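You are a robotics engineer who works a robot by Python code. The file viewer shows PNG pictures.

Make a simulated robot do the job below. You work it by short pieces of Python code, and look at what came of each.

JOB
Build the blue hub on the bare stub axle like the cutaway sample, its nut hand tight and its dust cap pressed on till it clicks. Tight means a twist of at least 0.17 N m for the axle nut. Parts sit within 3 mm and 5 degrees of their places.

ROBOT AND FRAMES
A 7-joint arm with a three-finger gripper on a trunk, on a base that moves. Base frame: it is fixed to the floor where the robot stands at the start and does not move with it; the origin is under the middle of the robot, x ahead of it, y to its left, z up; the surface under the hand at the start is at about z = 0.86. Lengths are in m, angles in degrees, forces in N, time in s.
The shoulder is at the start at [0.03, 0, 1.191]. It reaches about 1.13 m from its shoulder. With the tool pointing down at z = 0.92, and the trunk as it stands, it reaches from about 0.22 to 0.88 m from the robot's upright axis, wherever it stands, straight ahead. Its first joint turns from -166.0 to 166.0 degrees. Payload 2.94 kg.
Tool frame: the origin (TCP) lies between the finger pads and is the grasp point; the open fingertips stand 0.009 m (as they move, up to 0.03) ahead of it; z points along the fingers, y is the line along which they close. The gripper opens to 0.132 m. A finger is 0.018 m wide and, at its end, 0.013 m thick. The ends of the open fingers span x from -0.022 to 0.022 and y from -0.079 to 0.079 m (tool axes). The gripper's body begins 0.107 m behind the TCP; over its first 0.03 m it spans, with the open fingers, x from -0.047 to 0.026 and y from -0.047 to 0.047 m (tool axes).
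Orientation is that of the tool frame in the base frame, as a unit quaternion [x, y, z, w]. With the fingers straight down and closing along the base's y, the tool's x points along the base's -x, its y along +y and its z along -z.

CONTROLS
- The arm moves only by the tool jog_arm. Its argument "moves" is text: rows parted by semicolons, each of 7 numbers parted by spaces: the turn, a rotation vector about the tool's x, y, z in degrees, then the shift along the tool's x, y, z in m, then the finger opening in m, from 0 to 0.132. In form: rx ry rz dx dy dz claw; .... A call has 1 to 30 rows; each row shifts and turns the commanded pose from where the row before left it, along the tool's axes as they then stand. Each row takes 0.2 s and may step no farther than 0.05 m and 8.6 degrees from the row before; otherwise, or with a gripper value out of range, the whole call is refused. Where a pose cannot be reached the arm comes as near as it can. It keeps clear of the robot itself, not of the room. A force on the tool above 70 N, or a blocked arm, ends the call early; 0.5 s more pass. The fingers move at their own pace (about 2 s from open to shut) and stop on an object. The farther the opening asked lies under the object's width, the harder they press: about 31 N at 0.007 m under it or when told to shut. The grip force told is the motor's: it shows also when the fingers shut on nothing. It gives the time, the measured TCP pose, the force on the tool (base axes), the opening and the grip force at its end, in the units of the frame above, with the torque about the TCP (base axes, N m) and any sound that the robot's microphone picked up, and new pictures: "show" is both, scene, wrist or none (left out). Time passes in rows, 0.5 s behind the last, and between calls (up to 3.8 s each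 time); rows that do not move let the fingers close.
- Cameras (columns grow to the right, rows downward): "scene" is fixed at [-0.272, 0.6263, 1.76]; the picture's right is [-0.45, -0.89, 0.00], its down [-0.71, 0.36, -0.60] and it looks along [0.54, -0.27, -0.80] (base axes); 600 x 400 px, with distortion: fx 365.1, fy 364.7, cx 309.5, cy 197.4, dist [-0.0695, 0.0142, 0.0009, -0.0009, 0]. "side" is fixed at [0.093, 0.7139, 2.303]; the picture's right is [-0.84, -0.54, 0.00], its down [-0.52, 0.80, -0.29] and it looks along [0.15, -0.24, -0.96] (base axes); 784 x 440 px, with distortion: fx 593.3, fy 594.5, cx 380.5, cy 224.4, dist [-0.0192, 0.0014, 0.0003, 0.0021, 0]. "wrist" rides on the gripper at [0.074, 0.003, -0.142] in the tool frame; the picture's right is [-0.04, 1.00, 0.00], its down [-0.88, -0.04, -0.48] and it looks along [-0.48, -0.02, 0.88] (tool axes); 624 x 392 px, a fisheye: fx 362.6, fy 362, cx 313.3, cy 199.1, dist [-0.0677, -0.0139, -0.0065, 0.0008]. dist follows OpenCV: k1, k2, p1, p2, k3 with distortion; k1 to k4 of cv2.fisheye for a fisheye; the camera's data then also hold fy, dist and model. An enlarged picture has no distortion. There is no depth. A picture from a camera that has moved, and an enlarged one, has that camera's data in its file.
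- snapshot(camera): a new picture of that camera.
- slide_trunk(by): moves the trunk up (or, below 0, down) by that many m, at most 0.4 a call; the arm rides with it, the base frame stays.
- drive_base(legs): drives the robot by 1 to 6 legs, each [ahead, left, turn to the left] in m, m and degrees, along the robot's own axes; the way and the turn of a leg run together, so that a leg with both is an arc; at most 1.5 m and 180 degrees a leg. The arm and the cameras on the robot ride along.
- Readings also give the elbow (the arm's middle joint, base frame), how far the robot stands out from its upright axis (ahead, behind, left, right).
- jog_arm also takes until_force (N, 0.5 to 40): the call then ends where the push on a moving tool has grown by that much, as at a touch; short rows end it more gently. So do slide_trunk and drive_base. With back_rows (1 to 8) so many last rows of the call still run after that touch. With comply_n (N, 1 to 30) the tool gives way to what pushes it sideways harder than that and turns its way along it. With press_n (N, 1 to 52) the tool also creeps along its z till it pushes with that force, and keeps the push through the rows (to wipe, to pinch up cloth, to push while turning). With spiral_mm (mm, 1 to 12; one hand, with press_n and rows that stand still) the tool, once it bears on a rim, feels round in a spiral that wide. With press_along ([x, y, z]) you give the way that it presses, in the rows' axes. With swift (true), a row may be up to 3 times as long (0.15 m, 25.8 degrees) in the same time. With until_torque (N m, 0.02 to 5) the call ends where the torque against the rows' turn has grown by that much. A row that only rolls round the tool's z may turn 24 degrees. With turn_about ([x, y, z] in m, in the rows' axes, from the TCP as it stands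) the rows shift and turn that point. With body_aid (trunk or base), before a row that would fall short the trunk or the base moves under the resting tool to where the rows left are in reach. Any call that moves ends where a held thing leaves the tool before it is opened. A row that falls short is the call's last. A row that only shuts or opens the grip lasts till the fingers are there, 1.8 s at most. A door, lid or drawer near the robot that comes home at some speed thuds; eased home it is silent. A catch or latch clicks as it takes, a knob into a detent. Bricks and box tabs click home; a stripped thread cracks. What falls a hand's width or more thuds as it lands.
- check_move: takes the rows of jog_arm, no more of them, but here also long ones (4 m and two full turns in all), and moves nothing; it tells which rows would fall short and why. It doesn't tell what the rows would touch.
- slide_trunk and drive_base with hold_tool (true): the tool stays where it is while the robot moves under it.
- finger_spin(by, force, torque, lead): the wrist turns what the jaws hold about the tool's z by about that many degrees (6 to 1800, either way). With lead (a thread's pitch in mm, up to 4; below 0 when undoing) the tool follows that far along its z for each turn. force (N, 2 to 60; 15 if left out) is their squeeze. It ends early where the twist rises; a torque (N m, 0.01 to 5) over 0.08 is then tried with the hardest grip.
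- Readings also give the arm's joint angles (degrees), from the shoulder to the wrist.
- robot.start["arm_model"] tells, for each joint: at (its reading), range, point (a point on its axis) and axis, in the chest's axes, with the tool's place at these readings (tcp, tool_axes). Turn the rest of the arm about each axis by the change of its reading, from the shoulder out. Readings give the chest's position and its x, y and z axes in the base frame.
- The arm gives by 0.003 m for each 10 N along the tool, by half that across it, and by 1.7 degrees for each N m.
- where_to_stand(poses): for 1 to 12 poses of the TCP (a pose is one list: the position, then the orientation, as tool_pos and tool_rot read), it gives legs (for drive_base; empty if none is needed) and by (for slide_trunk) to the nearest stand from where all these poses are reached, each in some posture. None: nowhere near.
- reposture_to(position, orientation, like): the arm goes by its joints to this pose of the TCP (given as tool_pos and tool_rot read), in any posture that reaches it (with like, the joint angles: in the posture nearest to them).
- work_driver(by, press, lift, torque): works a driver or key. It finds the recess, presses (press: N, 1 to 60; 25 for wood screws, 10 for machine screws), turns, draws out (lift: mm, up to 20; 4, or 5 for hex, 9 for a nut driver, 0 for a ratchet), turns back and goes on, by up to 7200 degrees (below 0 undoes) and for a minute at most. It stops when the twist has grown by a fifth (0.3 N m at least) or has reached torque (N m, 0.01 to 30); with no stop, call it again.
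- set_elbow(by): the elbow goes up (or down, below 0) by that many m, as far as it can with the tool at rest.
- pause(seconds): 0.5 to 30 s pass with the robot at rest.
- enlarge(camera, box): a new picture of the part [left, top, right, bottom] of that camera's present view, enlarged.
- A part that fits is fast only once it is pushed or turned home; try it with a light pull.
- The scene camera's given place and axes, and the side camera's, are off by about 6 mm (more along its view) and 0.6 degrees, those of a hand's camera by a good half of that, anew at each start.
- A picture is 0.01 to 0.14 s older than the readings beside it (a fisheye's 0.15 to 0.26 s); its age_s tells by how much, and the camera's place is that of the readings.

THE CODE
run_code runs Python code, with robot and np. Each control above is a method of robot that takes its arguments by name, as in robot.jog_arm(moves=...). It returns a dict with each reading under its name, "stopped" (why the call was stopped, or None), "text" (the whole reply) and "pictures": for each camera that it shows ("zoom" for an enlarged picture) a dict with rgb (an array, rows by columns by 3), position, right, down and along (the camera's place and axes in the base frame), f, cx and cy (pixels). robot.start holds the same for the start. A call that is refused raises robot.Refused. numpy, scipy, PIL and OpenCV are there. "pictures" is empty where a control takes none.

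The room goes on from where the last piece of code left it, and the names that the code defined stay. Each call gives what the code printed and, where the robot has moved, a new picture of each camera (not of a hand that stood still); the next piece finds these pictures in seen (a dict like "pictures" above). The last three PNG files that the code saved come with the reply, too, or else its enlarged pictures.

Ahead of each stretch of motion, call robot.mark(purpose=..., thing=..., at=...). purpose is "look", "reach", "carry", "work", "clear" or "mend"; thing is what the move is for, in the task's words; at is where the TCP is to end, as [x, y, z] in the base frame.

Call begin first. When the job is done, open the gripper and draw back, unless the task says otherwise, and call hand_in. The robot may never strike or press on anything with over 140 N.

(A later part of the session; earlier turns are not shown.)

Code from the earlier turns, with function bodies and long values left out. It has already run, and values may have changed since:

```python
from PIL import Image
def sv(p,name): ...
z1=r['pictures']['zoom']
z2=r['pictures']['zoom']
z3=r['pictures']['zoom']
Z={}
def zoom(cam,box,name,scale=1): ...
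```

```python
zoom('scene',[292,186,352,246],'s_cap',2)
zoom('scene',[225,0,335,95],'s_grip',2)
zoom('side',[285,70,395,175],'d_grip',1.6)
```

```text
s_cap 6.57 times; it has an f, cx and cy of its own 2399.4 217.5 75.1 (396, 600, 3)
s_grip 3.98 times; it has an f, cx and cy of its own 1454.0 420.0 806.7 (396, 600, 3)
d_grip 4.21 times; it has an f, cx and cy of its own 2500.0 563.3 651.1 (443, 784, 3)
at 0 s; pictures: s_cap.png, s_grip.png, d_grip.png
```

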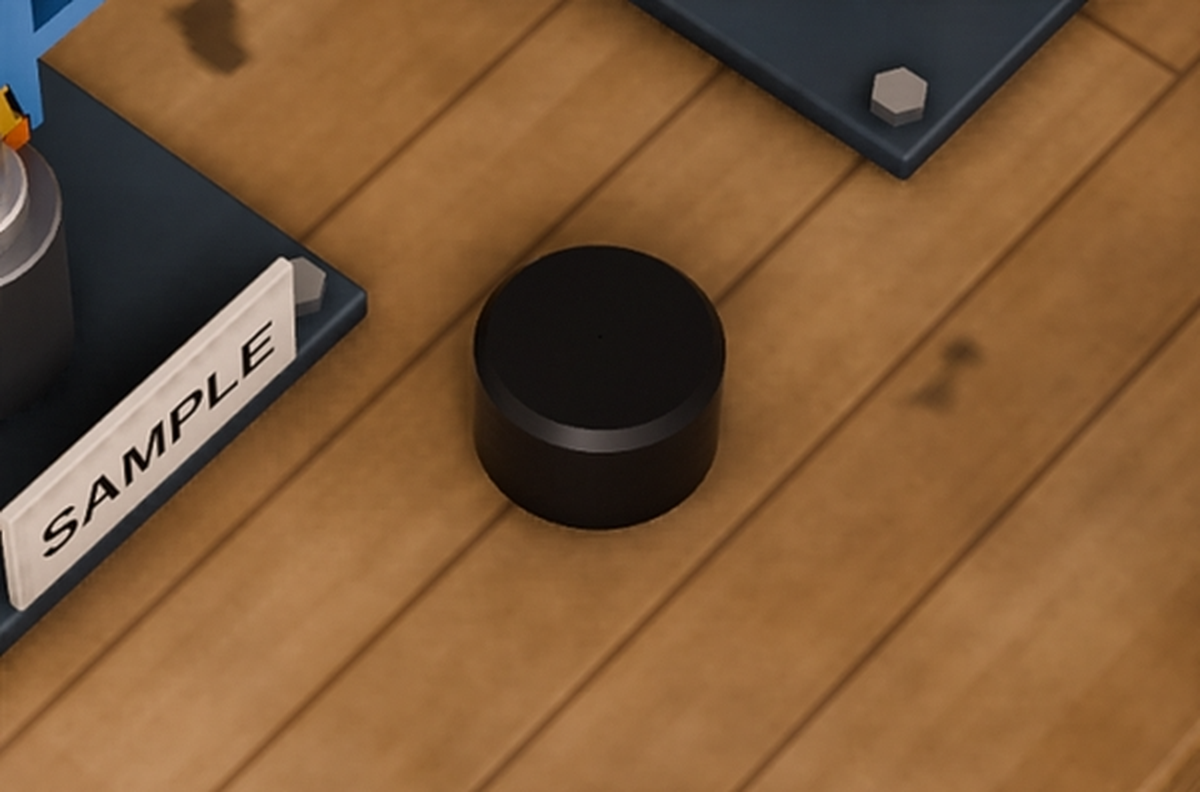

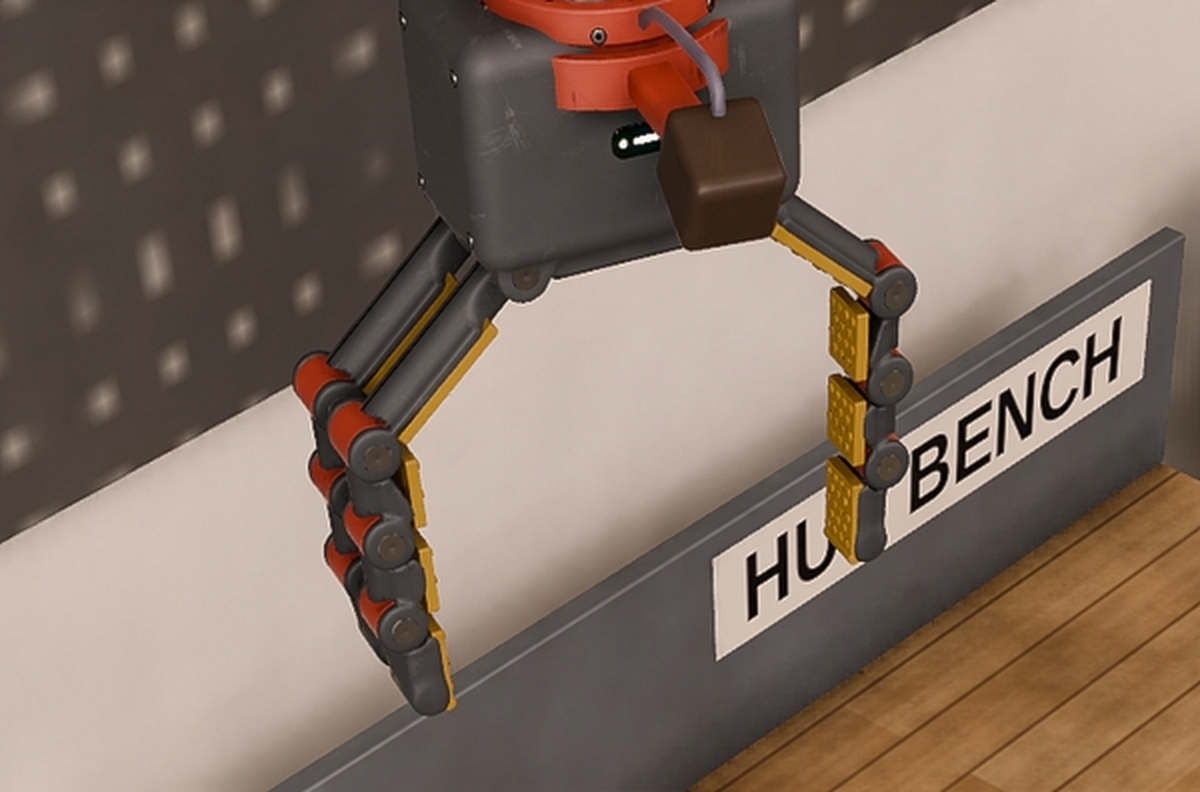

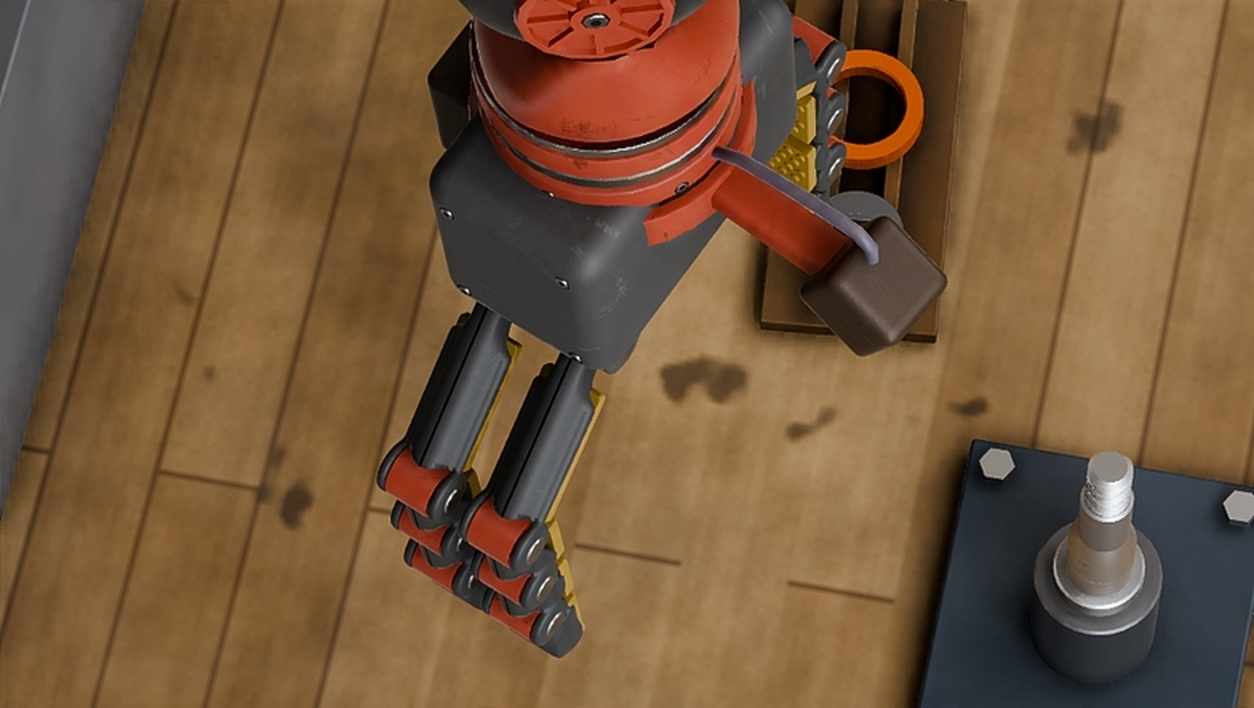

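```python
r=robot.snapshot(camera='wrist'); print(r.keys()); print(r['text']); print({a:b for a,b in r['pictures']['wrist'].items() if a!='rgb'})
print({a:b for a,b in Z['w_axle'].items() if a!='rgb'})
print({a:b for a,b in Z['w_nut'].items() if a!='rgb'})
print(robot.start['tool_pos'],robot.start['tool_rot'])
Z['a']=z1;Z['b']=z2;Z['c']=z3
SC={k:(2 if k.startswith('s_') else 1.6 if '_' in k else 1) for k in Z}
def ray(name,u,v):
    z=Z[name]; s=SC[name]
    u=(u+0.5)/s-0.5; v=(v+0.5)/s-0.5
    d=z['right']*(u-z['cx'])/z['f']+z['down']*(v-z['cy'])/z['f']+z['along']
    return np.array(z['position']),d/np.linalg.norm(d)
def tri(obs):
    A=np.zeros((3,3));b=np.zeros(3);rs=[ray(*o) for o in obs]
    for p,d in rs:
        M=np.eye(3)-np.outer(d,d);A+=M;b+=M@p
    X=np.linalg.solve(A,b)
    return X,[round(1000*np.linalg.norm(np.cross(X-p,d)),1) for p,d in rs]
OBS={
'axtop':[('s_axle',642,90),('d_axle',642,113),('w_axle',328,542),('s_tray',622,514)],
'ab1':[('s_axle',314,511),('d_axle',389,521)],
'ab2':[('s_axle',608,703),('d_axle',764,588),('s_cap',899,90)],
'ab3':[('s_axle',877,441),('d_axle',839,173),('w_axle',186,350)],
'nut':[('s_nut',596,402.5),('d_nut',633.5,351.7),('w_nut',495.5,526)],
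'cap':[('s_cap',600,336),('d_cap',635.5,331)],
'bo':[('s_bear',767,181),('d_bear',613.5,159)],
'bi':[('s_bear',440,561),('d_bear',598.5,543)],
'hub':[('s_hub',573,294),('d_hub',636,354.5)],
'st1':[('s_hub',597,87),('d_hub',508,170)],
'st2':[('s_hub',847,312),('d_hub',816,231)],
'st3':[('s_hub',574,588),('d_hub',761,549)],
'st4':[('s_hub',324,346),('d_hub',449,487)],
'seal':[('s_tray',652,200),('w_tray',442,632)],
'washer':[('s_tray',527,358),('w_tray',672,465)],
'sb1':[('a',177,252),('b',266,313)],
'sb2':[('a',285,335),('b',456,348)],
'sb3':[('b',499,126),('c',36,111),('d_cap',282,399)],
'sst':[('a',198,141),('b',289,223),('c',462,222)],
'sst2':[('b',320,81),('c',229,340)],
'tray1':[('s_tray',924,176),('d_tray',792,87),('w_tray',98,595)],
'tray2':[('s_tray',662,59),('d_tray',521,67),('w_tray',375,882)],
'tray3':[('s_tray',301,429),('d_tray',465,594),('w_tray',977,506)],
}
for k,o in OBS.items():
    X,e=tri(o); print(k,X.round(4),e)
```

```text
dict_keys(['stopped', 'text', 'taken', 'pictures'])
taken
{'position': array([0.3553, 0.3396, 1.4083]), 'right': array([ 0.0434,  0.9991, -0.002 ]), 'down': array([ 0.8797, -0.0372,  0.4739]), 'along': array([ 0.4734, -0.0223, -0.8805]), 'f': 362.6, 'cx': 313.3, 'cy': 199.1, 'fy': 362.0, 'dist': array([-0.0677, -0.0139, -0.0065,  0.0008]), 'model': 'fisheye', 'age_s': 0.208}
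{'position': array([0.3553, 0.3396, 1.4083]), 'right': array([ 0.0434,  0.9991, -0.002 ]), 'down': array([ 0.8797, -0.0372,  0.4739]), 'along': array([ 0.4734, -0.0223, -0.8805]), 'f': 2044.9, 'cx': 1163.3, 'cy': 1348.3, 'age_s': 0.208}
{'position': array([0.3553, 0.3396, 1.4083]), 'right': array([ 0.0434,  0.9991, -0.002 ]), 'down': array([ 0.8797, -0.0372,  0.4739]), 'along': array([ 0.4734, -0.0223, -0.8805]), 'f': 2327.8, 'cx': -1340.2, 'cy': 759.0, 'age_s': 0.208}
[0.4267, 0.3365, 1.2648] [0.0, 1.0, 0.0, -0.001]
axtop [0.3594 0.1808 1.0169] [np.float64(5.6), np.float64(7.2), np.float64(7.1), np.float64(5.7)]
ab1 [0.3741 0.2574 0.8896] [np.float64(5.0), np.float64(5.0)]
ab2 [0.2863 0.2236 0.8903] [np.float64(3.3), np.float64(6.8), np.float64(3.5)]
ab3 [0.3363 0.1072 0.8782] [np.float64(8.0), np.float64(6.2), np.float64(6.3)]
nut [0.5394 0.7189 0.8778] [np.float64(3.5), np.float64(3.9), np.float64(2.7)]
cap [0.2433 0.3238 0.9116] [np.float64(4.4), np.float64(4.4)]
bo [0.2899 0.5854 0.8911] [np.float64(2.7), np.float64(2.7)]
bi [0.2415 0.6627 0.8923] [np.float64(2.1), np.float64(2.1)]
hub [0.0876 0.6203 0.9527] [np.float64(1.5), np.float64(1.5)]
st1 [0.133  0.601  0.9347] [np.float64(2.1), np.float64(2.1)]
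st2 [0.0682 0.5751 0.9371] [np.float64(1.9), np.float64(1.9)]
st3 [0.0423 0.6393 0.9371] [np.float64(1.4), np.float64(1.4)]
st4 [0.1069 0.6655 0.9348] [np.float64(1.5), np.float64(1.5)]
seal [0.5586 0.0439 0.8814] [np.float64(6.6), np.float64(6.6)]
washer [0.5315 0.0904 0.8755] [np.float64(6.3), np.float64(6.3)]
sb1 [0.3446 0.5121 0.8888] [np.float64(3.4), np.float64(3.4)]
sb2 [0.2562 0.4763 0.8923] [np.float64(3.2), np.float64(3.2)]
sb3 [0.3048 0.3604 0.8638] [np.float64(1.3), np.float64(3.0), np.float64(1.8)]
sst [0.3478 0.4832 0.9779] [np.float64(4.7), np.float64(4.9), np.float64(2.5)]
sst2 [0.3751 0.4148 0.9717] [np.float64(3.8), np.float64(3.8)]
tray1 [ 0.5451 -0.0211  0.8755] [np.float64(9.2), np.float64(6.9), np.float64(7.4)]
tray2 [0.6051 0.0117 0.8761] [np.float64(8.8), np.float64(6.4), np.float64(7.1)]
tray3 [0.5378 0.1401 0.8712] [np.float64(8.3), np.float64(6.6), np.float64(6.2)]
at 0 s; pictures: none, as the robot has not moved
```

```python
from scipy.spatial.transform import Rotation as Rot
from scipy.optimize import least_squares
import cv2
np.set_printoptions(precision=4,suppress=True,linewidth=160)
CAM={k:('scene' if k.startswith('s_') or k=='a' else 'side' if k.startswith('d_') or k=='b' else 'wrist') for k in Z}
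DEL={'scene':np.zeros(6),'side':np.zeros(6),'wrist':np.zeros(6)}
def campose(name,D=None):
    D=D or DEL
    z=Z[name]; d=D[CAM[name]]
    R=np.array([z['right'],z['down'],z['along']]).T
    U,_,Vt=np.linalg.svd(R); R=U@Vt
    return np.array(z['position'])+R@d[:3], R@Rot.from_rotvec(d[3:]).as_matrix()
def proj(name,X,D=None):
    p,R=campose(name,D); z=Z[name]; s=SC[name]
    c=(np.asarray(X)-p)@R
    u=z['cx']+z['f']*c[...,0]/c[...,2]; v=z['cy']+z['f']*c[...,1]/c[...,2]
    return np.stack([(u+0.5)*s-0.5,(v+0.5)*s-0.5],-1)
def ray(name,u,v):
    z=Z[name]; s=SC[name]; p,R=campose(name)
    u=(u+0.5)/s-0.5; v=(v+0.5)/s-0.5
    d=R@np.array([(u-z['cx'])/z['f'],(v-z['cy'])/z['f'],1])
    return p,d/np.linalg.norm(d)
def onz(name,u,v,z):
    p,d=ray(name,u,v); return p+d*(z-p[2])/d[2]
LEVEL=[['ab1','ab2','ab3','sb1','sb2','sb3'],['st1','st2','st3','st4'],['tray1','tray2','tray3'],['sst','sst2']]
def bundle(extra=None,verbose=True):
    keys=list(OBS); X0=np.array([tri(OBS[k])[0] for k in keys])
    def unpack(x):
        return {'scene':x[:6],'side':x[6:12],'wrist':x[12:18]},dict(zip(keys,x[18:].reshape(-1,3)))
    def res(x):
        D,P=unpack(x); r=[]
        for k in keys:
            for n,u,v in OBS[k]:
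                r+=list((proj(n,P[k],D)-[u,v])/SC[n]/0.6)
        for c in D:
            f=0.55 if c=='wrist' else 1
            r+=list(D[c]/(f*np.array([.004,.004,.007,.007,.007,.007])))
        for L in LEVEL:
            zz=np.array([P[k][2] for k in L]); r+=list((zz-zz.mean())/0.0002)
        if extra: r+=list(extra(D,P))
        return np.array(r)
    s=least_squares(res,np.r_[DEL['scene'],DEL['side'],DEL['wrist'],X0.ravel()],x_scale=0.001)
    D,P=unpack(s.x); DEL.update(D)
    if verbose:
        for c in D: print(c,D[c][:3]*1000,np.degrees(D[c][3:]))
        for k in keys: print(k,P[k],[(n,(proj(n,P[k])-[u,v]).round(1).tolist()) for n,u,v in OBS[k]])
    return P
P=bundle()
```

```text
scene [ 3.5982 -1.7566 -6.7349] [ 0.2669  0.1028 -0.0006]
side [-4.215  -2.6638  1.716 ] [ 0.0802 -0.1275 -0.2644]
wrist [ 0.9344 -1.3931  0.8921] [-0.1699  0.1144  0.1774]
axtop [0.3619 0.179  1.0225] [('s_axle', [-0.6, -0.7]), ('d_axle', [1.4, 0.7]), ('w_axle', [0.1, 0.5]), ('s_tray', [0.0, 0.1])]
ab1 [0.3845 0.2502 0.8832] [('s_axle', [0.1, 0.8]), ('d_axle', [-0.3, -0.3])]
ab2 [0.2959 0.2138 0.8832] [('s_axle', [-0.5, -0.2]), ('d_axle', [0.1, 0.0]), ('s_cap', [0.3, 0.1])]
ab3 [0.3398 0.1071 0.8832] [('s_axle', [-0.6, 0.9]), ('d_axle', [0.7, -0.9]), ('w_axle', [0.3, 0.1])]
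nut [0.5418 0.7169 0.8836] [('s_nut', [-0.5, 0.1]), ('d_nut', [0.9, 0.1]), ('w_nut', [-0.1, 0.5])]
cap [0.253  0.3164 0.9027] [('s_cap', [0.4, -0.2]), ('d_cap', [-0.2, 0.2])]
bo [0.2991 0.5818 0.8834] [('s_bear', [-0.0, 0.0]), ('d_bear', [0.0, -0.0])]
bi [0.2502 0.6599 0.8836] [('s_bear', [0.2, -0.1]), ('d_bear', [-0.1, 0.2])]
hub [0.0954 0.6166 0.9398] [('s_hub', [-0.4, 0.3]), ('d_hub', [0.2, -0.3])]
st1 [0.1414 0.5971 0.9226] [('s_hub', [0.5, 0.1]), ('d_hub', [-0.3, 0.2])]
st2 [0.076  0.5704 0.9226] [('s_hub', [-0.0, 0.0]), ('d_hub', [-0.0, -0.0])]
st3 [0.0495 0.6358 0.9226] [('s_hub', [0.2, -0.6]), ('d_hub', [0.1, 0.5])]
st4 [0.1147 0.6625 0.9226] [('s_hub', [0.4, -0.2]), ('d_hub', [-0.2, 0.3])]
seal [0.5537 0.0468 0.8941] [('s_tray', [-0.2, 0.1]), ('w_tray', [-0.1, 0.0])]
washer [0.5263 0.0934 0.8896] [('s_tray', [0.4, -0.2]), ('w_tray', [0.2, -0.0])]
sb1 [0.3539 0.5079 0.8832] [('a', [-0.2, -0.4]), ('b', [0.3, 0.1])]
sb2 [0.2657 0.4711 0.8832] [('a', [-0.3, 0.1]), ('b', [0.1, -0.2])]
sb3 [0.3097 0.3641 0.8832] [('b', [0.5, 0.3]), ('c', [-0.1, -0.4]), ('d_cap', [-1.3, -0.6])]
sst [0.3509 0.4816 0.984 ] [('a', [-0.1, 0.5]), ('b', [0.0, 0.4]), ('c', [-0.3, 0.2])]
sst2 [0.3783 0.4162 0.9837] [('b', [-1.1, -1.4]), ('c', [0.3, -0.9])]
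tray1 [ 0.5505 -0.0239  0.8762] [('s_tray', [0.5, -0.7]), ('d_tray', [-0.4, -0.0]), ('w_tray', [0.1, -0.4])]
tray2 [0.611  0.0087 0.8762] [('s_tray', [-0.7, 0.6]), ('d_tray', [0.5, -0.1]), ('w_tray', [-0.1, 0.4])]
tray3 [0.541  0.1398 0.8762] [('s_tray', [1.5, -0.5]), ('d_tray', [-0.9, 1.3]), ('w_tray', [-0.3, 0.3])]
at 0 s; pictures: none, as the robot has not moved
```

```python
for nm,o in {'nutbot':[('s_nut',676,588),('d_nut',647,432),('w_nut',453,403)],'nuttop':[('s_nut',630,493),('d_nut',626,418),('w_nut',521,436)]}.items(): print(nm,tri(o))
for nm,o in {'nutbot':[('s_nut',676,588),('d_nut',708,401)],'nuttop':[('s_nut',630,493),('d_nut',688,388)]}.items(): print(nm,tri(o))
for uv in [(641,285),(696,321),(688,388),(626,418),(571,382),(579,316)]:
    q=onz('d_nut',*uv,P['nut'][2])-P['nut']; print('nut corner',np.hypot(*q[:2]).round(4),np.degrees(np.arctan2(q[1],q[0])).round(1))
ub=P['ab2']-P['ab3']; ub/=np.linalg.norm(ub); print('bench dir',np.degrees(np.arctan2(ub[1],ub[0])))
nb=np.array([ub[1],-ub[0],0])
sc=(P['sb1']+P['sb3'])/2; print('sample c',sc,'axle c',(P['ab1']+P['ab3'])/2)
def sect(u,v):
    p,d=ray('s_sample',u,v); X=p+d*((sc-p)@nb)/(d@nb); return round((X-sc)@ub*1000,1),round(X[2],4)
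for nm,uv in dict(capTopL=(500,273),capTopR=(735,96),capBotL=(510,416),capBotR=(751,217),capInTopL=(511,284),hubTopL=(527,370),hubTopR=(729,204),flTopL=(386,659),flBotL=(391,689),flTopR=(896,231),flRootL=(525,541),hubBotL=(545,648),hubBotR=(776,450),sealBL=(562,639),sealTL=(559,611),sealTR=(759,441),sealBR=(762,470),sealInL=(591,592),biTopL=(570,541),biTopIn=(599,517),boTopL=(541,371),boTopIn=(592,334),boBotL=(566,415),boTopR=(714,231),boBotR=(706,299),washTopR=(711,222),washL=(544,357),nutTL=(563,268),nutBL=(571,330),nutTR=(677,177),nutBR=(683,238),axtop=(622,208)).items(): print(nm,sect(*uv))
def rad(name,c,pts,z=None):
    z=c[2] if z is None else z
    return [round(2000*np.linalg.norm((onz(name,u,v,z)-c)[:2]),1) for u,v in pts]
print('seal OD',rad('s_tray',P['seal'],[(540,200),(764,200)]),'ID',rad('s_tray',P['seal'],[(573,200),(732,200)]))
print('washer OD',rad('s_tray',P['washer'],[(439,358),(615,358)]),'ID',rad('s_tray',P['washer'],[(486,358),(569,358)]))
print('bo OD',rad('d_bear',P['bo'],[(530,159),(697,159)]),'ID',rad('d_bear',P['bo'],[(574,159),(653,159)]))
print('bi OD top',rad('d_bear',P['bi'],[(517,543),(680,543)]),'ID',rad('d_bear',P['bi'],[(545,543),(652,543)]),'bot',rad('d_bear',P['bi'],[(507,549),(698,549)],0.869))
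print('hub top',rad('d_hub',P['hub'],[(526,354),(746,354),(541,354),(731,354)]),'barrel',rad('d_hub',P['hub'],[(502,360),(764,360)],0.93),'flange',rad('d_hub',P['hub'],[(358,370),(900,370)],0.90))
print('cap',rad('d_cap',P['cap'],[(502,338),(768,338)],0.90))
```

```text
nutbot (array([0.5345, 0.7232, 0.8591]), [np.float64(5.7), np.float64(6.1), np.float64(3.4)])
nuttop (array([0.5347, 0.723 , 0.8754]), [np.float64(5.9), np.float64(6.2), np.float64(3.5)])
nutbot (array([0.5279, 0.7167, 0.8676]), [np.float64(0.0), np.float64(0.0)])
nuttop (array([0.5282, 0.7166, 0.8836]), [np.float64(0.2), np.float64(0.2)])
nut corner 0.0138 -58.2
nut corner 0.0137 -119.2
nut corner 0.0137 -179.7
nut corner 0.0136 120.3
nut corner 0.0139 59.6
nut corner 0.014 1.4
bench dir 112.35441781360271
sample c [0.3318 0.436  0.8832] axle c [0.3622 0.1787 0.8832]
capTopL (np.float64(25.1), np.float64(1.0283))
capTopR (np.float64(-28.3), np.float64(1.025))
capBotL (np.float64(27.7), np.float64(0.9939))
capBotR (np.float64(-29.0), np.float64(0.9935))
capInTopL (np.float64(23.3), np.float64(1.0239))
hubTopL (np.float64(22.8), np.float64(1.0013))
hubTopR (np.float64(-24.5), np.float64(1.001))
flTopL (np.float64(61.0), np.float64(0.9608))
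flBotL (np.float64(61.2), np.float64(0.9524))
flTopR (np.float64(-62.3), np.float64(0.9599))
flRootL (np.float64(28.7), np.float64(0.9609))
hubBotL (np.float64(28.1), np.float64(0.9296))
hubBotR (np.float64(-29.2), np.float64(0.9295))
sealBL (np.float64(24.2), np.float64(0.9282))
sealTL (np.float64(23.9), np.float64(0.9361))
sealTR (np.float64(-25.5), np.float64(0.9357))
sealBR (np.float64(-25.4), np.float64(0.9274))
sealInL (np.float64(16.4), np.float64(0.9339))
biTopL (np.float64(19.3), np.float64(0.9514))
biTopIn (np.float64(12.3), np.float64(0.9512))
boTopL (np.float64(19.9), np.float64(0.9984))
boTopIn (np.float64(8.3), np.float64(0.9971))
boBotL (np.float64(16.1), np.float64(0.9831))
boTopR (np.float64(-20.5), np.float64(0.9975))
boBotR (np.float64(-17.1), np.float64(0.9828))
washTopR (np.float64(-20.1), np.float64(1.0003))
washL (np.float64(18.9), np.float64(1.001))
nutTL (np.float64(12.3), np.float64(1.0179))
nutBL (np.float64(12.5), np.float64(1.0021))
nutTR (np.float64(-13.9), np.float64(1.0173))
nutBR (np.float64(-13.6), np.float64(1.002))
axtop (np.float64(-1.5), np.float64(1.0205))
seal OD [np.float64(48.9), np.float64(49.1)] ID [np.float64(34.5), np.float64(35.1)]
washer OD [np.float64(38.0), np.float64(37.6)] ID [np.float64(17.8), np.float64(17.9)]
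bo OD [np.float64(40.7), np.float64(40.7)] ID [np.float64(19.2), np.float64(19.2)]
bi OD top [np.float64(38.9), np.float64(39.0)] ID [np.float64(25.5), np.float64(25.6)] bot [np.float64(46.1), np.float64(46.1)]
hub top [np.float64(48.7), np.float64(48.6), np.float64(42.1), np.float64(41.9)] barrel [np.float64(59.0), np.float64(57.7)] flange [np.float64(123.4), np.float64(123.1)]
cap [np.float64(55.3), np.float64(55.6)]
at 0 s; pictures: none, as the robot has not moved
```

```python
T0=np.array(robot.start['tool_pos']);R0=Rot.from_quat(robot.start['tool_rot']).as_matrix()
def ontool(name,u,v,xt,T=T0,R=R0):
    p,d=ray(name,u,v); p=R.T@(p-T); d=R.T@d; return p+d*(xt-p[0])/d[0]
for uv in [(895,294),(892,380),(889,466),(855,563)]: print('thumb',ontool('s_grip',*uv,0.010))
for uv in [(527,279),(376,457),(391,547),(404,631),(452,708)]: print('fing',ontool('s_grip',*uv,0.023))
for o in [[('s_grip',376,457),('d_grip',537,548)],[('s_grip',391,547),('d_grip',546,587)],[('s_grip',404,631),('d_grip',553,624)],[('s_grip',599,36),('d_grip',682,188)],[('s_grip',454,78),('d_grip',562,283)],[('s_grip',471,241),('d_grip',574,357)],[('s_grip',403,20),('d_grip',447,213)],[('s_grip',421,181),('d_grip',465,291)]]:
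    X,e=tri(o); print(R0.T@(X-T0),e)
zoom('wrist',[150,130,182,162],'w_washer',1.6)
zoom('wrist',[160,32,188,60],'w_axtop',1.6)
zoom('side',[402,132,422,152],'d_axtop',1.6)
```

```text
thumb [ 0.01   -0.0781 -0.0832]
thumb [ 0.01   -0.0776 -0.0581]
thumb [ 0.01   -0.077  -0.0317]
thumb [ 0.01   -0.066  -0.0032]
fing [ 0.023   0.0349 -0.1203]
fing [ 0.023   0.0809 -0.0835]
fing [ 0.023   0.0801 -0.0573]
fing [ 0.023   0.0797 -0.0315]
fing [ 0.023   0.0687 -0.0033]
[ 0.0192  0.0789 -0.0813] [np.float64(0.8), np.float64(0.8)]
[ 0.0189  0.0783 -0.0547] [np.float64(0.6), np.float64(0.6)]
[ 0.0184  0.0779 -0.0283] [np.float64(0.4), np.float64(0.4)]
[ 0.0261  0.012  -0.1766] [np.float64(0.2), np.float64(0.2)]
[ 0.0133  0.0454 -0.1684] [np.float64(0.2), np.float64(0.2)]
[ 0.0126  0.0451 -0.1278] [np.float64(0.1), np.float64(0.1)]
[-0.0206  0.0452 -0.1685] [np.float64(0.2), np.float64(0.2)]
[-0.0204  0.0454 -0.1286] [np.float64(0.2), np.float64(0.2)]
w_washer 6.42 times; it has an f, cx and cy of its own 2327.8 1341.9 685.7 (624, 624, 3)
w_axtop 6.42 times; it has an f, cx and cy of its own 2327.8 1358.1 1462.6 (624, 624, 3)
d_axtop 15.35 times; it has an f, cx and cy of its own 9108.5 -92.0 1484.4 (443, 784, 3)
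at 0 s; pictures: w_washer.png, w_axtop.png, d_axtop.png
```

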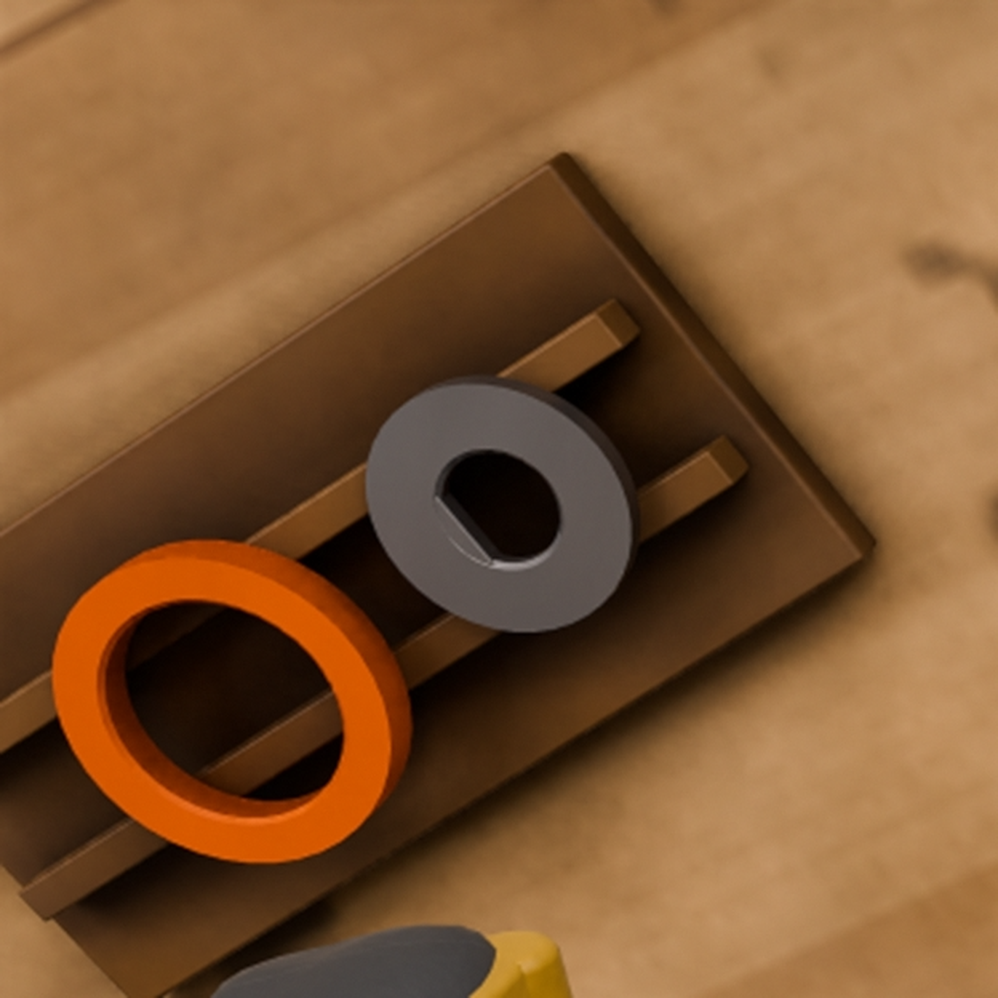

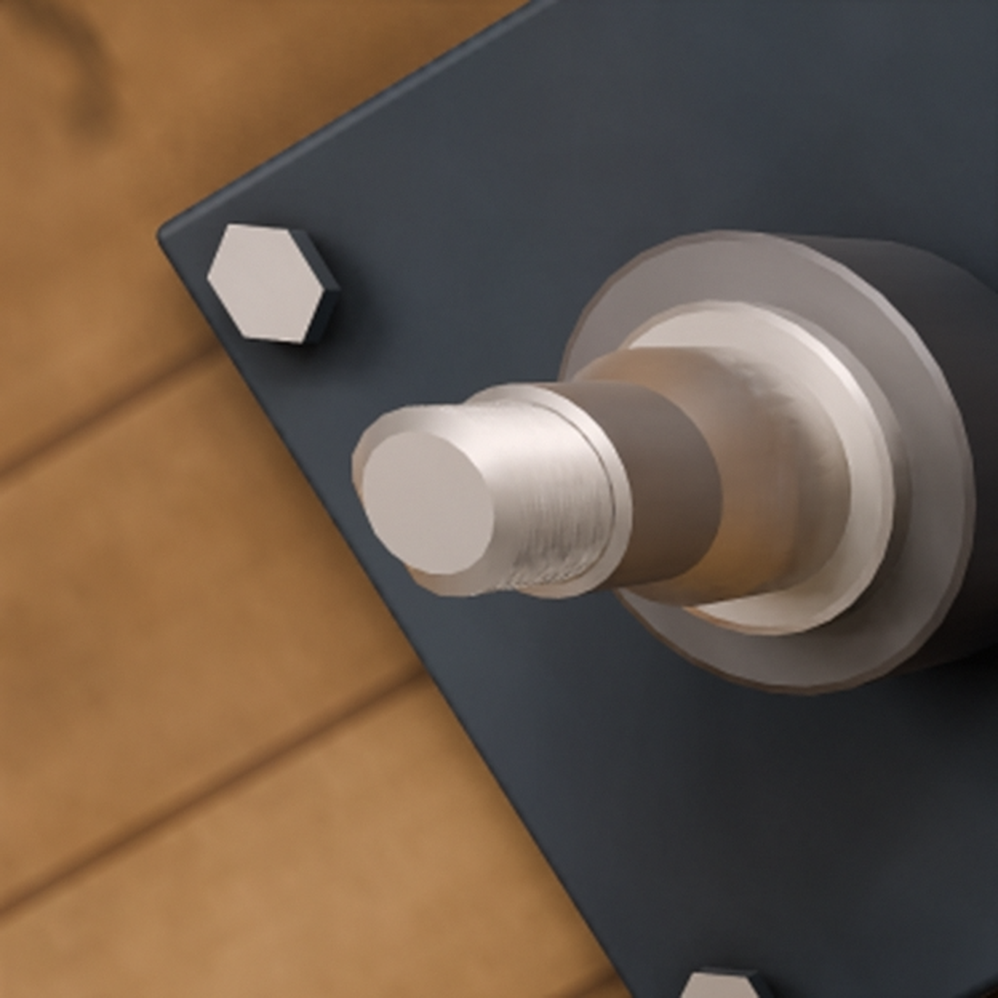

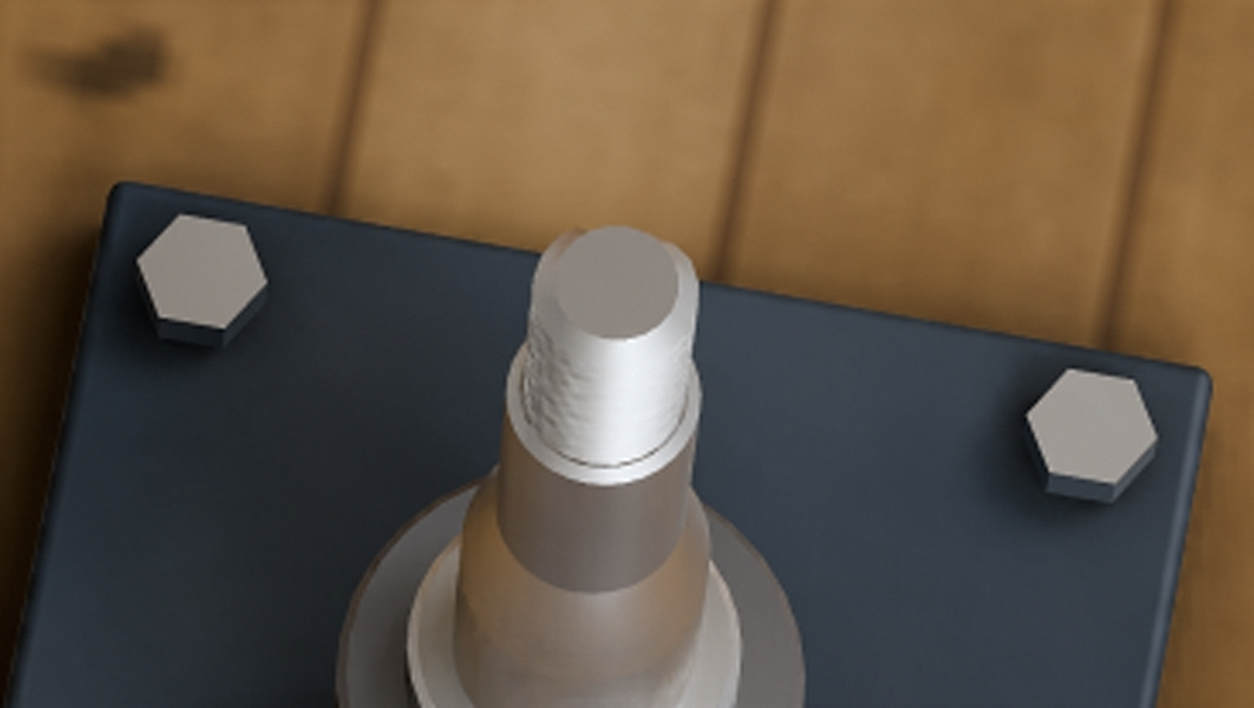

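```python
LAST=dict(robot.start)
POSE={k:(T0,R0) for k in Z}
def zoom(cam,box,name,scale=None):
    scale=scale or (2 if cam=='scene' else 1.6)
    r=robot.enlarge(camera=cam,box=[int(round(b)) for b in box]); z=r['pictures']['zoom']; Z[name]=z; SC[name]=scale; CAM[name]=cam
    POSE[name]=(np.array(LAST['tool_pos']),Rot.from_quat(LAST['tool_rot']).as_matrix())
    im=cv2.resize(z['rgb'],None,fx=scale,fy=scale,interpolation=cv2.INTER_CUBIC)
    Image.fromarray(im).save(name+'.png')
    return z
for k in ['w_washer','w_axtop','d_axtop']: SC[k]=1.6; CAM[k]='wrist' if k[0]=='w' else 'side'
a=onz('w_washer',441,492,P['washer'][2]-.001);b=onz('w_washer',499,558,P['washer'][2]-.001); print('washer flat dir',np.degrees(np.arctan2(*(b-a)[1::-1])))
a=onz('w_axtop',353,480,1.0195);b=onz('w_axtop',416,582,1.0195); print('axle flat dir',np.degrees(np.arctan2(*(b-a)[1::-1])),np.linalg.norm(b-a))
zoom('wrist',[35,175,185,325],'w_th')
zoom('wrist',[440,130,605,295],'w_fi')
zoom('scene',[235,20,327,92],'s_grip2')
```

```text
washer flat dir 29.28625118230534
axle flat dir 21.967374442159805 0.009450022603600842
at 0 s; pictures: w_th.png, w_fi.png, s_grip2.png
```

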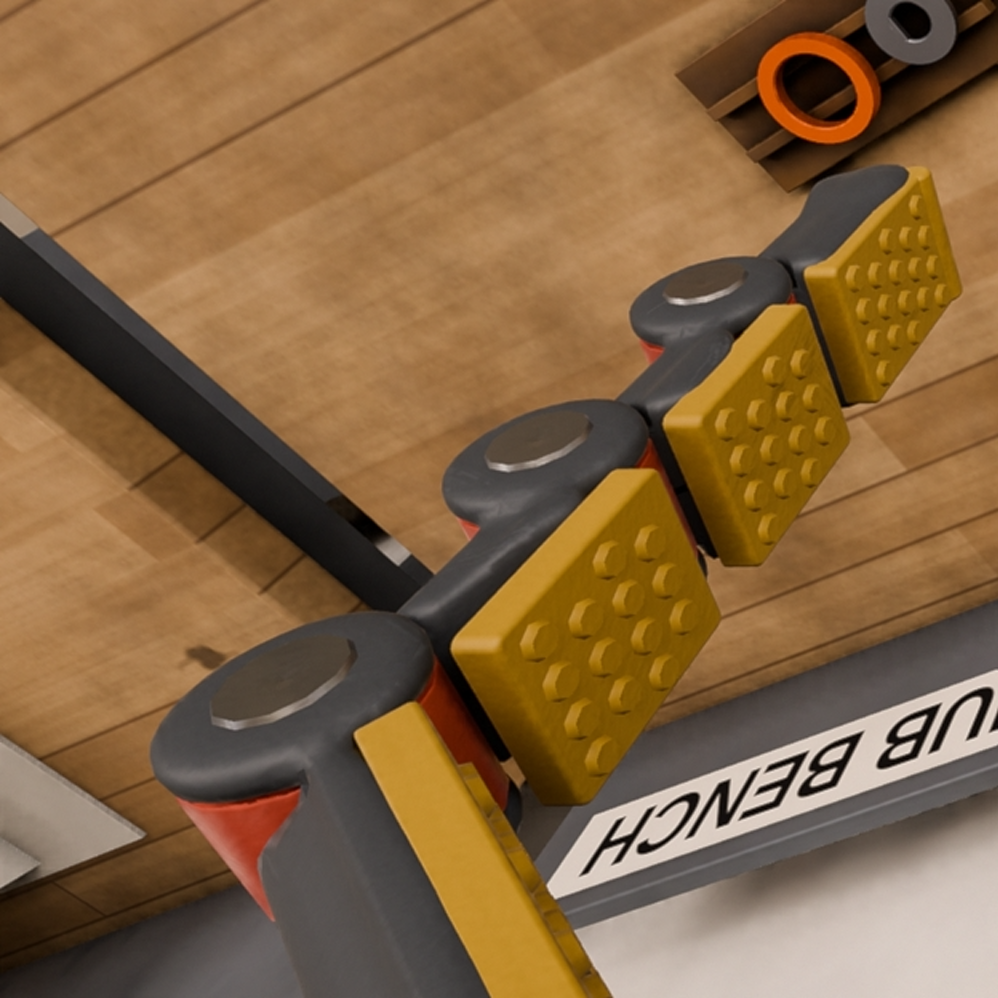

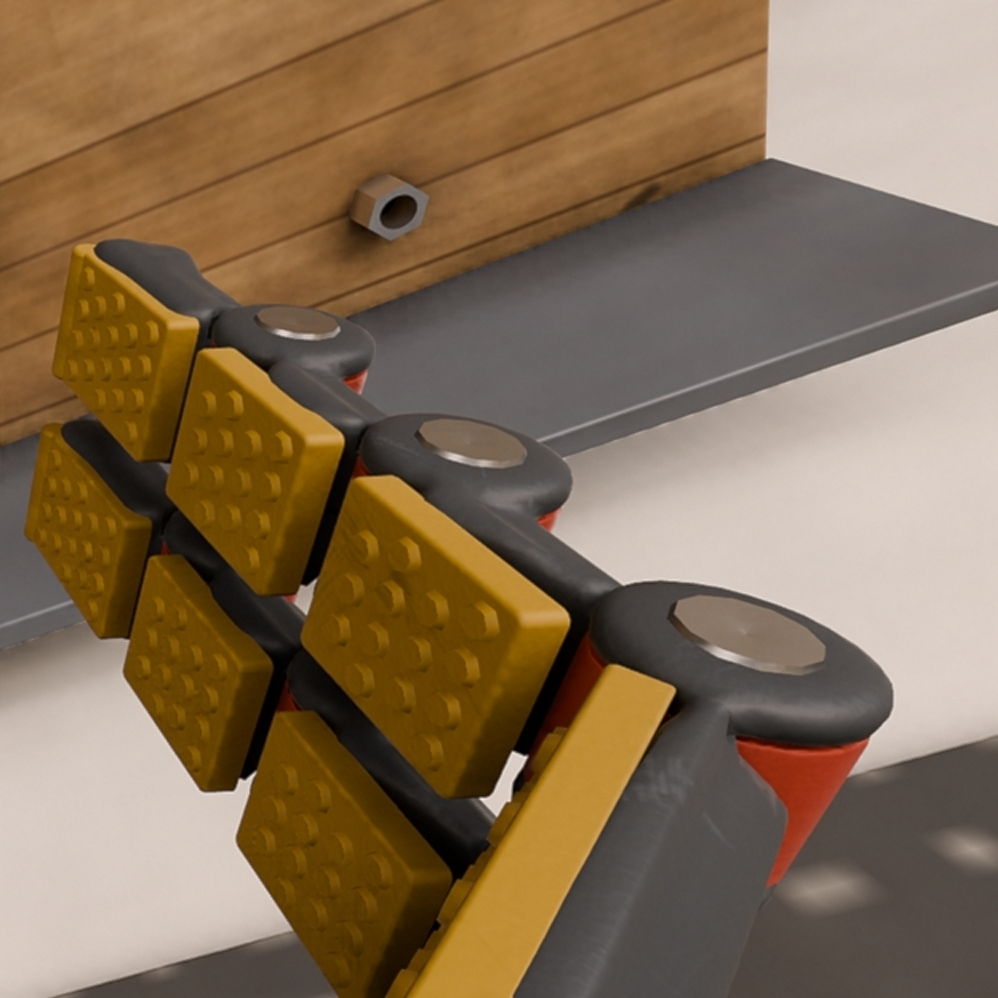

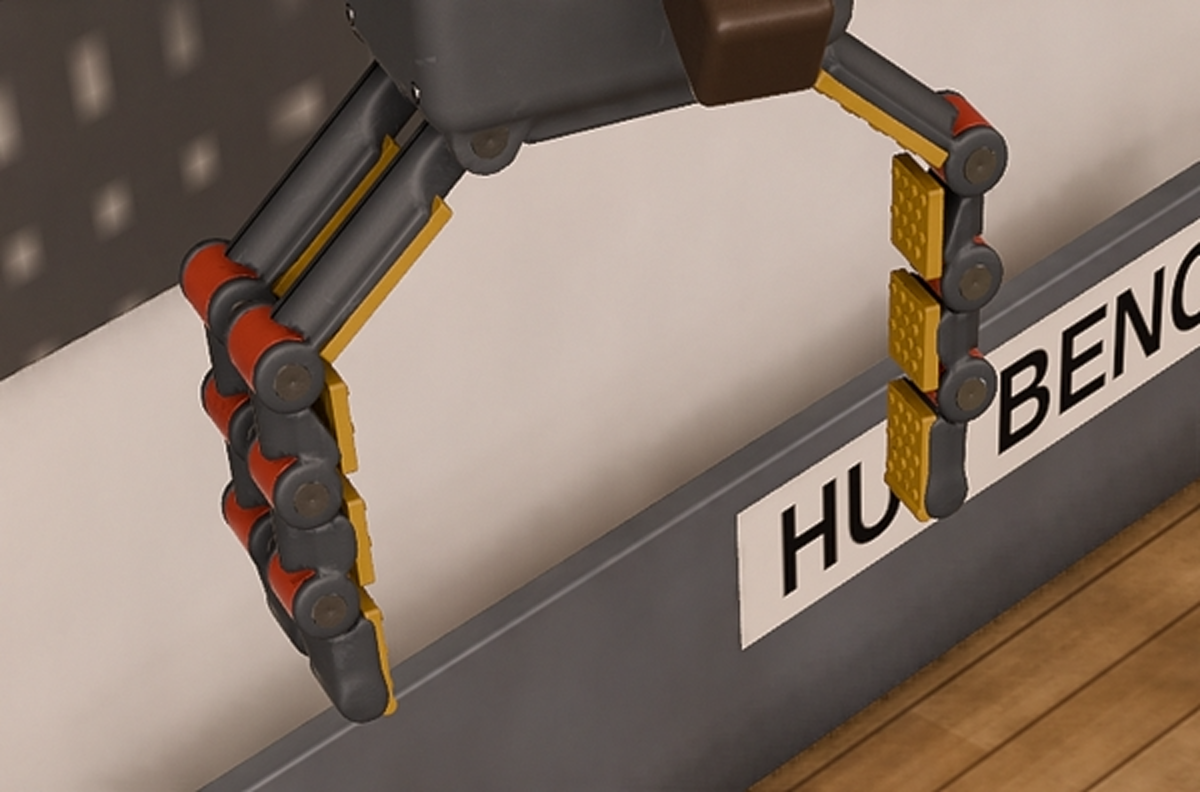

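```python
OBS.update({
'f1':[('s_grip2',292,382),('d_grip',537,548),('w_fi',749,630)],
'f2':[('s_grip2',311,498),('d_grip',546,587),('w_fi',472,440)],
'f3':[('s_grip2',328,609),('d_grip',553,624),('w_fi',298,320)],
't1':[('s_grip2',980,163),('w_th',281,680)],
't2':[('s_grip2',975,280),('w_th',537,437)],
't3':[('s_grip2',971,396),('w_th',704,278)],
'ttip':[('s_grip2',921,520),('w_th',928,170)],
'ttip2':[('s_grip2',886,477),('w_th',961,291)],
'ftip':[('s_grip2',395,709),('w_fi',76,247)],
'g1':[('s_grip',599,36),('d_grip',682,188)],'g2':[('s_grip',454,78),('d_grip',562,283)],'g3':[('s_grip',471,241),('d_grip',574,357)],'g4':[('s_grip',403,20),('d_grip',447,213)],'g5':[('s_grip',421,181),('d_grip',465,291)],
})
P=bundle()
for k in ['f1','f2','f3','t1','t2','t3','ttip','ttip2','ftip','g1','g2','g3','g4','g5']: print(k,R0.T@(P[k]-T0))
print('cam',R0.T@(campose('w_fi')[0]-T0))
```

```text
scene [ 3.4133 -1.6919 -6.1613] [0.2769 0.1374 0.0128]
side [-3.7529  0.1656  2.9418] [ 0.1986 -0.1237 -0.2583]
wrist [ 0.3305 -0.73    0.5381] [-0.0736  0.1315  0.1756]
axtop [0.3617 0.1784 1.0225] [('s_axle', [0.2, -0.9]), ('d_axle', [1.4, -1.1]), ('w_axle', [1.2, -0.0]), ('s_tray', [1.1, -0.1])]
ab1 [0.3841 0.2499 0.8837] [('s_axle', [0.1, 0.7]), ('d_axle', [-0.2, -0.3])]
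ab2 [0.2955 0.2136 0.8837] [('s_axle', [-0.4, -0.3]), ('d_axle', [0.1, 0.2]), ('s_cap', [0.4, -0.1])]
ab3 [0.3394 0.1067 0.8837] [('s_axle', [0.1, 0.4]), ('d_axle', [1.1, -1.2]), ('w_axle', [0.8, 0.1])]
nut [0.541  0.716  0.8845] [('s_nut', [-1.2, -0.4]), ('d_nut', [0.8, -0.1]), ('w_nut', [-0.5, -0.2])]
cap [0.2527 0.3161 0.9032] [('s_cap', [0.4, -0.2]), ('d_cap', [-0.2, 0.2])]
bo [0.2986 0.5812 0.8841] [('s_bear', [0.0, -0.0]), ('d_bear', [-0.0, 0.0])]
bi [0.2498 0.6592 0.8844] [('s_bear', [0.2, -0.1]), ('d_bear', [-0.1, 0.2])]
hub [0.0952 0.6161 0.9404] [('s_hub', [-0.4, 0.3]), ('d_hub', [0.2, -0.4])]
st1 [0.1412 0.5966 0.9233] [('s_hub', [0.5, 0.1]), ('d_hub', [-0.3, 0.2])]
st2 [0.0759 0.57   0.9233] [('s_hub', [-0.0, -0.0]), ('d_hub', [0.0, 0.0])]
st3 [0.0494 0.6353 0.9233] [('s_hub', [0.3, -0.7]), ('d_hub', [0.1, 0.6])]
st4 [0.1146 0.662  0.9233] [('s_hub', [0.5, -0.2]), ('d_hub', [-0.2, 0.3])]
seal [0.5533 0.0464 0.8943] [('s_tray', [-0.3, 0.2]), ('w_tray', [-0.1, 0.0])]
washer [0.5259 0.093  0.8898] [('s_tray', [0.4, -0.2]), ('w_tray', [0.2, -0.0])]
sb1 [0.3534 0.5074 0.8837] [('a', [-0.2, -0.3]), ('b', [0.2, 0.1])]
sb2 [0.2653 0.4706 0.8837] [('a', [-0.3, 0.2]), ('b', [0.1, -0.2])]
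sb3 [0.3093 0.3637 0.8837] [('b', [0.6, 0.3]), ('c', [0.1, -0.3]), ('d_cap', [-1.0, -0.6])]
sst [0.3505 0.4813 0.9842] [('a', [-0.2, 0.7]), ('b', [-0.2, 0.2]), ('c', [-0.4, 0.1])]
sst2 [0.378  0.4158 0.9839] [('b', [-1.3, -1.7]), ('c', [0.4, -1.1])]
tray1 [ 0.5502 -0.0245  0.8763] [('s_tray', [0.6, -0.6]), ('d_tray', [-0.5, 0.5]), ('w_tray', [-0.1, -0.1])]
tray2 [0.6107 0.0082 0.8763] [('s_tray', [-0.8, 0.8]), ('d_tray', [0.4, 0.5]), ('w_tray', [-0.6, 0.7])]
tray3 [0.5406 0.1393 0.8763] [('s_tray', [1.6, -0.2]), ('d_tray', [-1.0, 1.6]), ('w_tray', [-0.4, 0.5])]
f1 [0.4067 0.4155 1.3461] [('s_grip2', [1.8, -1.7]), ('d_grip', [-1.3, 1.6]), ('w_fi', [-0.1, -0.2])]
f2 [0.4067 0.4149 1.3201] [('s_grip2', [1.2, -0.3]), ('d_grip', [-0.7, 0.7]), ('w_fi', [0.0, 0.0])]
f3 [0.4069 0.4145 1.2939] [('s_grip2', [0.8, 1.0]), ('d_grip', [1.0, 0.7]), ('w_fi', [0.2, 0.8])]
t1 [0.4194 0.2563 1.3461] [('s_grip2', [-0.2, 0.9]), ('w_th', [-0.1, 0.1])]
t2 [0.4187 0.2575 1.3207] [('s_grip2', [-0.6, 0.9]), ('w_th', [-0.2, 0.1])]
t3 [0.419  0.2574 1.2938] [('s_grip2', [1.3, -1.1]), ('w_th', [0.4, -0.1])]
ttip [0.4212 0.2691 1.2649] [('s_grip2', [-1.3, 0.6]), ('w_th', [-0.5, 0.0])]
ttip2 [0.4379 0.2698 1.2665] [('s_grip2', [-1.9, 0.7]), ('w_th', [-0.7, -0.0])]
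ftip [0.4084 0.4024 1.2652] [('s_grip2', [-0.7, -0.4]), ('w_fi', [-0.2, -0.2])]
g1 [0.3997 0.349  1.4417] [('s_grip', [-0.5, 0.2]), ('d_grip', [0.3, -0.3])]
g2 [0.4125 0.3823 1.4334] [('s_grip', [-0.6, 0.3]), ('d_grip', [0.3, -0.3])]
g3 [0.4131 0.3819 1.3929] [('s_grip', [-0.7, 0.3]), ('d_grip', [0.3, -0.3])]
g4 [0.4463 0.3821 1.4335] [('s_grip', [-0.5, 0.2]), ('d_grip', [0.2, -0.2])]
g5 [0.4461 0.3822 1.3936] [('s_grip', [-0.3, 0.1]), ('d_grip', [0.1, -0.2])]
f1 [ 0.0202  0.079  -0.0812]
f2 [ 0.0201  0.0784 -0.0553]
f3 [ 0.0199  0.078  -0.0291]
t1 [ 0.0075 -0.0802 -0.0813]
t2 [ 0.0081 -0.079  -0.0559]
t3 [ 0.0078 -0.0791 -0.029 ]
ttip [ 0.0055 -0.0674 -0.0001]
ttip2 [-0.0112 -0.0667 -0.0017]
ftip [ 0.0183  0.0659 -0.0004]
g1 [ 0.0273  0.0125 -0.1769]
g2 [ 0.0145  0.0458 -0.1686]
g3 [ 0.0138  0.0454 -0.1281]
g4 [-0.0193  0.0456 -0.1688]
g5 [-0.0192  0.0457 -0.1289]
cam [ 0.0721  0.0034 -0.1425]
at 0 s; pictures: none, as the robot has not moved
```

```python
def Rdown(yaz):
    a=np.radians(yaz); y=np.array([np.cos(a),np.sin(a),0]); z=np.array([0,0,-1.]); return np.array([np.cross(y,z),y,z]).T
def cur(): return np.array(LAST['tool_pos']),Rot.from_quat(LAST['tool_rot']).as_matrix()
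def yaz_of(R): return np.degrees(np.arctan2(R[1,1],R[0,1]))
def curve(pts,blend):
    pts=[np.array(p,float) for p in pts]; out=[pts[0]]
    for i in range(1,len(pts)-1):
        a,b,c=pts[i-1],pts[i],pts[i+1]; la,lc=np.linalg.norm(a-b),np.linalg.norm(c-b)
        bl=blend[i-1] if hasattr(blend,'__len__') else blend
        p0=b+(a-b)/la*min(bl,la*(0.95 if i==1 else 0.5)); p2=b+(c-b)/lc*min(bl,lc*(0.95 if i==len(pts)-2 else 0.5))
        for t in np.linspace(0,1,25): out.append((1-t)**2*p0+2*t*(1-t)*b+t*t*p2)
    out.append(pts[-1]); out=np.array(out)
    s=np.r_[0,np.cumsum(np.linalg.norm(np.diff(out,axis=0),axis=1))]
    return out,s
def plan(wps,R1,claw,step=0.042,blend=0.05,turn=(0,1),claw0=None,clawspan=(0,0.6),start=None,ramp=2,nmin=1):
    p0,Ra=start or cur(); c,s=curve([p0]+list(wps),blend); L=s[-1]
    rv=Rot.from_matrix(Ra.T@R1).as_rotvec()
    for n in range(nmin,31):
        v=np.array([min(1,(i+1)/(ramp+1),(n-i)/(ramp+1)) for i in range(n)]); f=np.r_[0,np.cumsum(v)/v.sum()]
        g=np.clip((f-turn[0])/(turn[1]-turn[0]),0,1)
        if np.diff(f).max()*L<=step and np.diff(g).max()*np.degrees(np.linalg.norm(rv))<=8.3: break
    else: raise Exception('too long')
    poses=[(np.array([np.interp(fi*L,s,c[:,k]) for k in range(3)]),Ra@Rot.from_rotvec(rv*gi).as_matrix()) for fi,gi in zip(f,g)]
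    rows=[]
    for i in range(n):
        (pa,Qa),(pb,Qb)=poses[i],poses[i+1]
        w=claw if claw0 is None else (claw0 if f[i+1]<clawspan[0] else claw)
        rows.append(list(np.degrees(Rot.from_matrix(Qa.T@Qb).as_rotvec()))+list(Qa.T@(pb-pa))+[w])
    return rows
def txt(rows): return '; '.join(' '.join('%.5f'%x for x in r) for r in rows)
LOG=[]
def done(r,quiet=False):
    LAST.update({k:v for k,v in r.items() if k!='pictures'}); LOG.append({k:v for k,v in r.items() if k!='pictures'})
    if not quiet: print(r['text']); p,R=cur(); print('yaz %.2f'%yaz_of(R),'tilt',np.degrees(R[:2,2]))
    return r
def jog(rows,**k): return done(robot.jog_arm(moves=txt(rows),**k))
def still(w,n=1): return [[0,0,0,0,0,0,w]]*n
tgt=[0.5505,0.0465,0.955]
rows=plan([[0.5505,0.0465,1.02],tgt],Rdown(28.5),0.072,blend=0.08,turn=(0,0.85))
print(len(rows),robot.check_move(moves=txt(rows))['text'])
robot.mark(purpose='reach',thing='orange seal',at=[0.5505,0.0465,0.908])
r=jog(rows)
```

```text
13 every row is in reach
time_s: 3.8
tool_pos: [0.5505, 0.0467, 0.9567]
tool_rot: [0.509, 0.861, -0.001, 0.0]
wrist_force: [0.4, 0.1, 0.6]
moment: [0.01, 0.0, -0.02]
gripper_width: 0.0717
grip_force: 0.0
joint angles: [-4.9, 12.6, 33.4, 97.4, 0.0, 36.5, 66.2]
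elbow: [0.2677, 0.019, 1.5342]
joints allow a turn about the tool's z of: [100.0, -230.0]
trunk travel left (down, up): [-0.254, 0.286]
robot x, y, heading: [0.0006, -0.0002, 0.3]
stands out: [0.611, 0.27, 0.306, 0.27]
chest position: [0.0055, 0.0017, 1.1898]
chest axes: [[1.0, 0.0, -0.0044], [0.0, 1.0, -0.0013], [0.0044, 0.0013, 1.0]]
yaz 28.82 tilt [-0.0583 -0.0986]
at 4 s; pictures: scene, wrist, side
```

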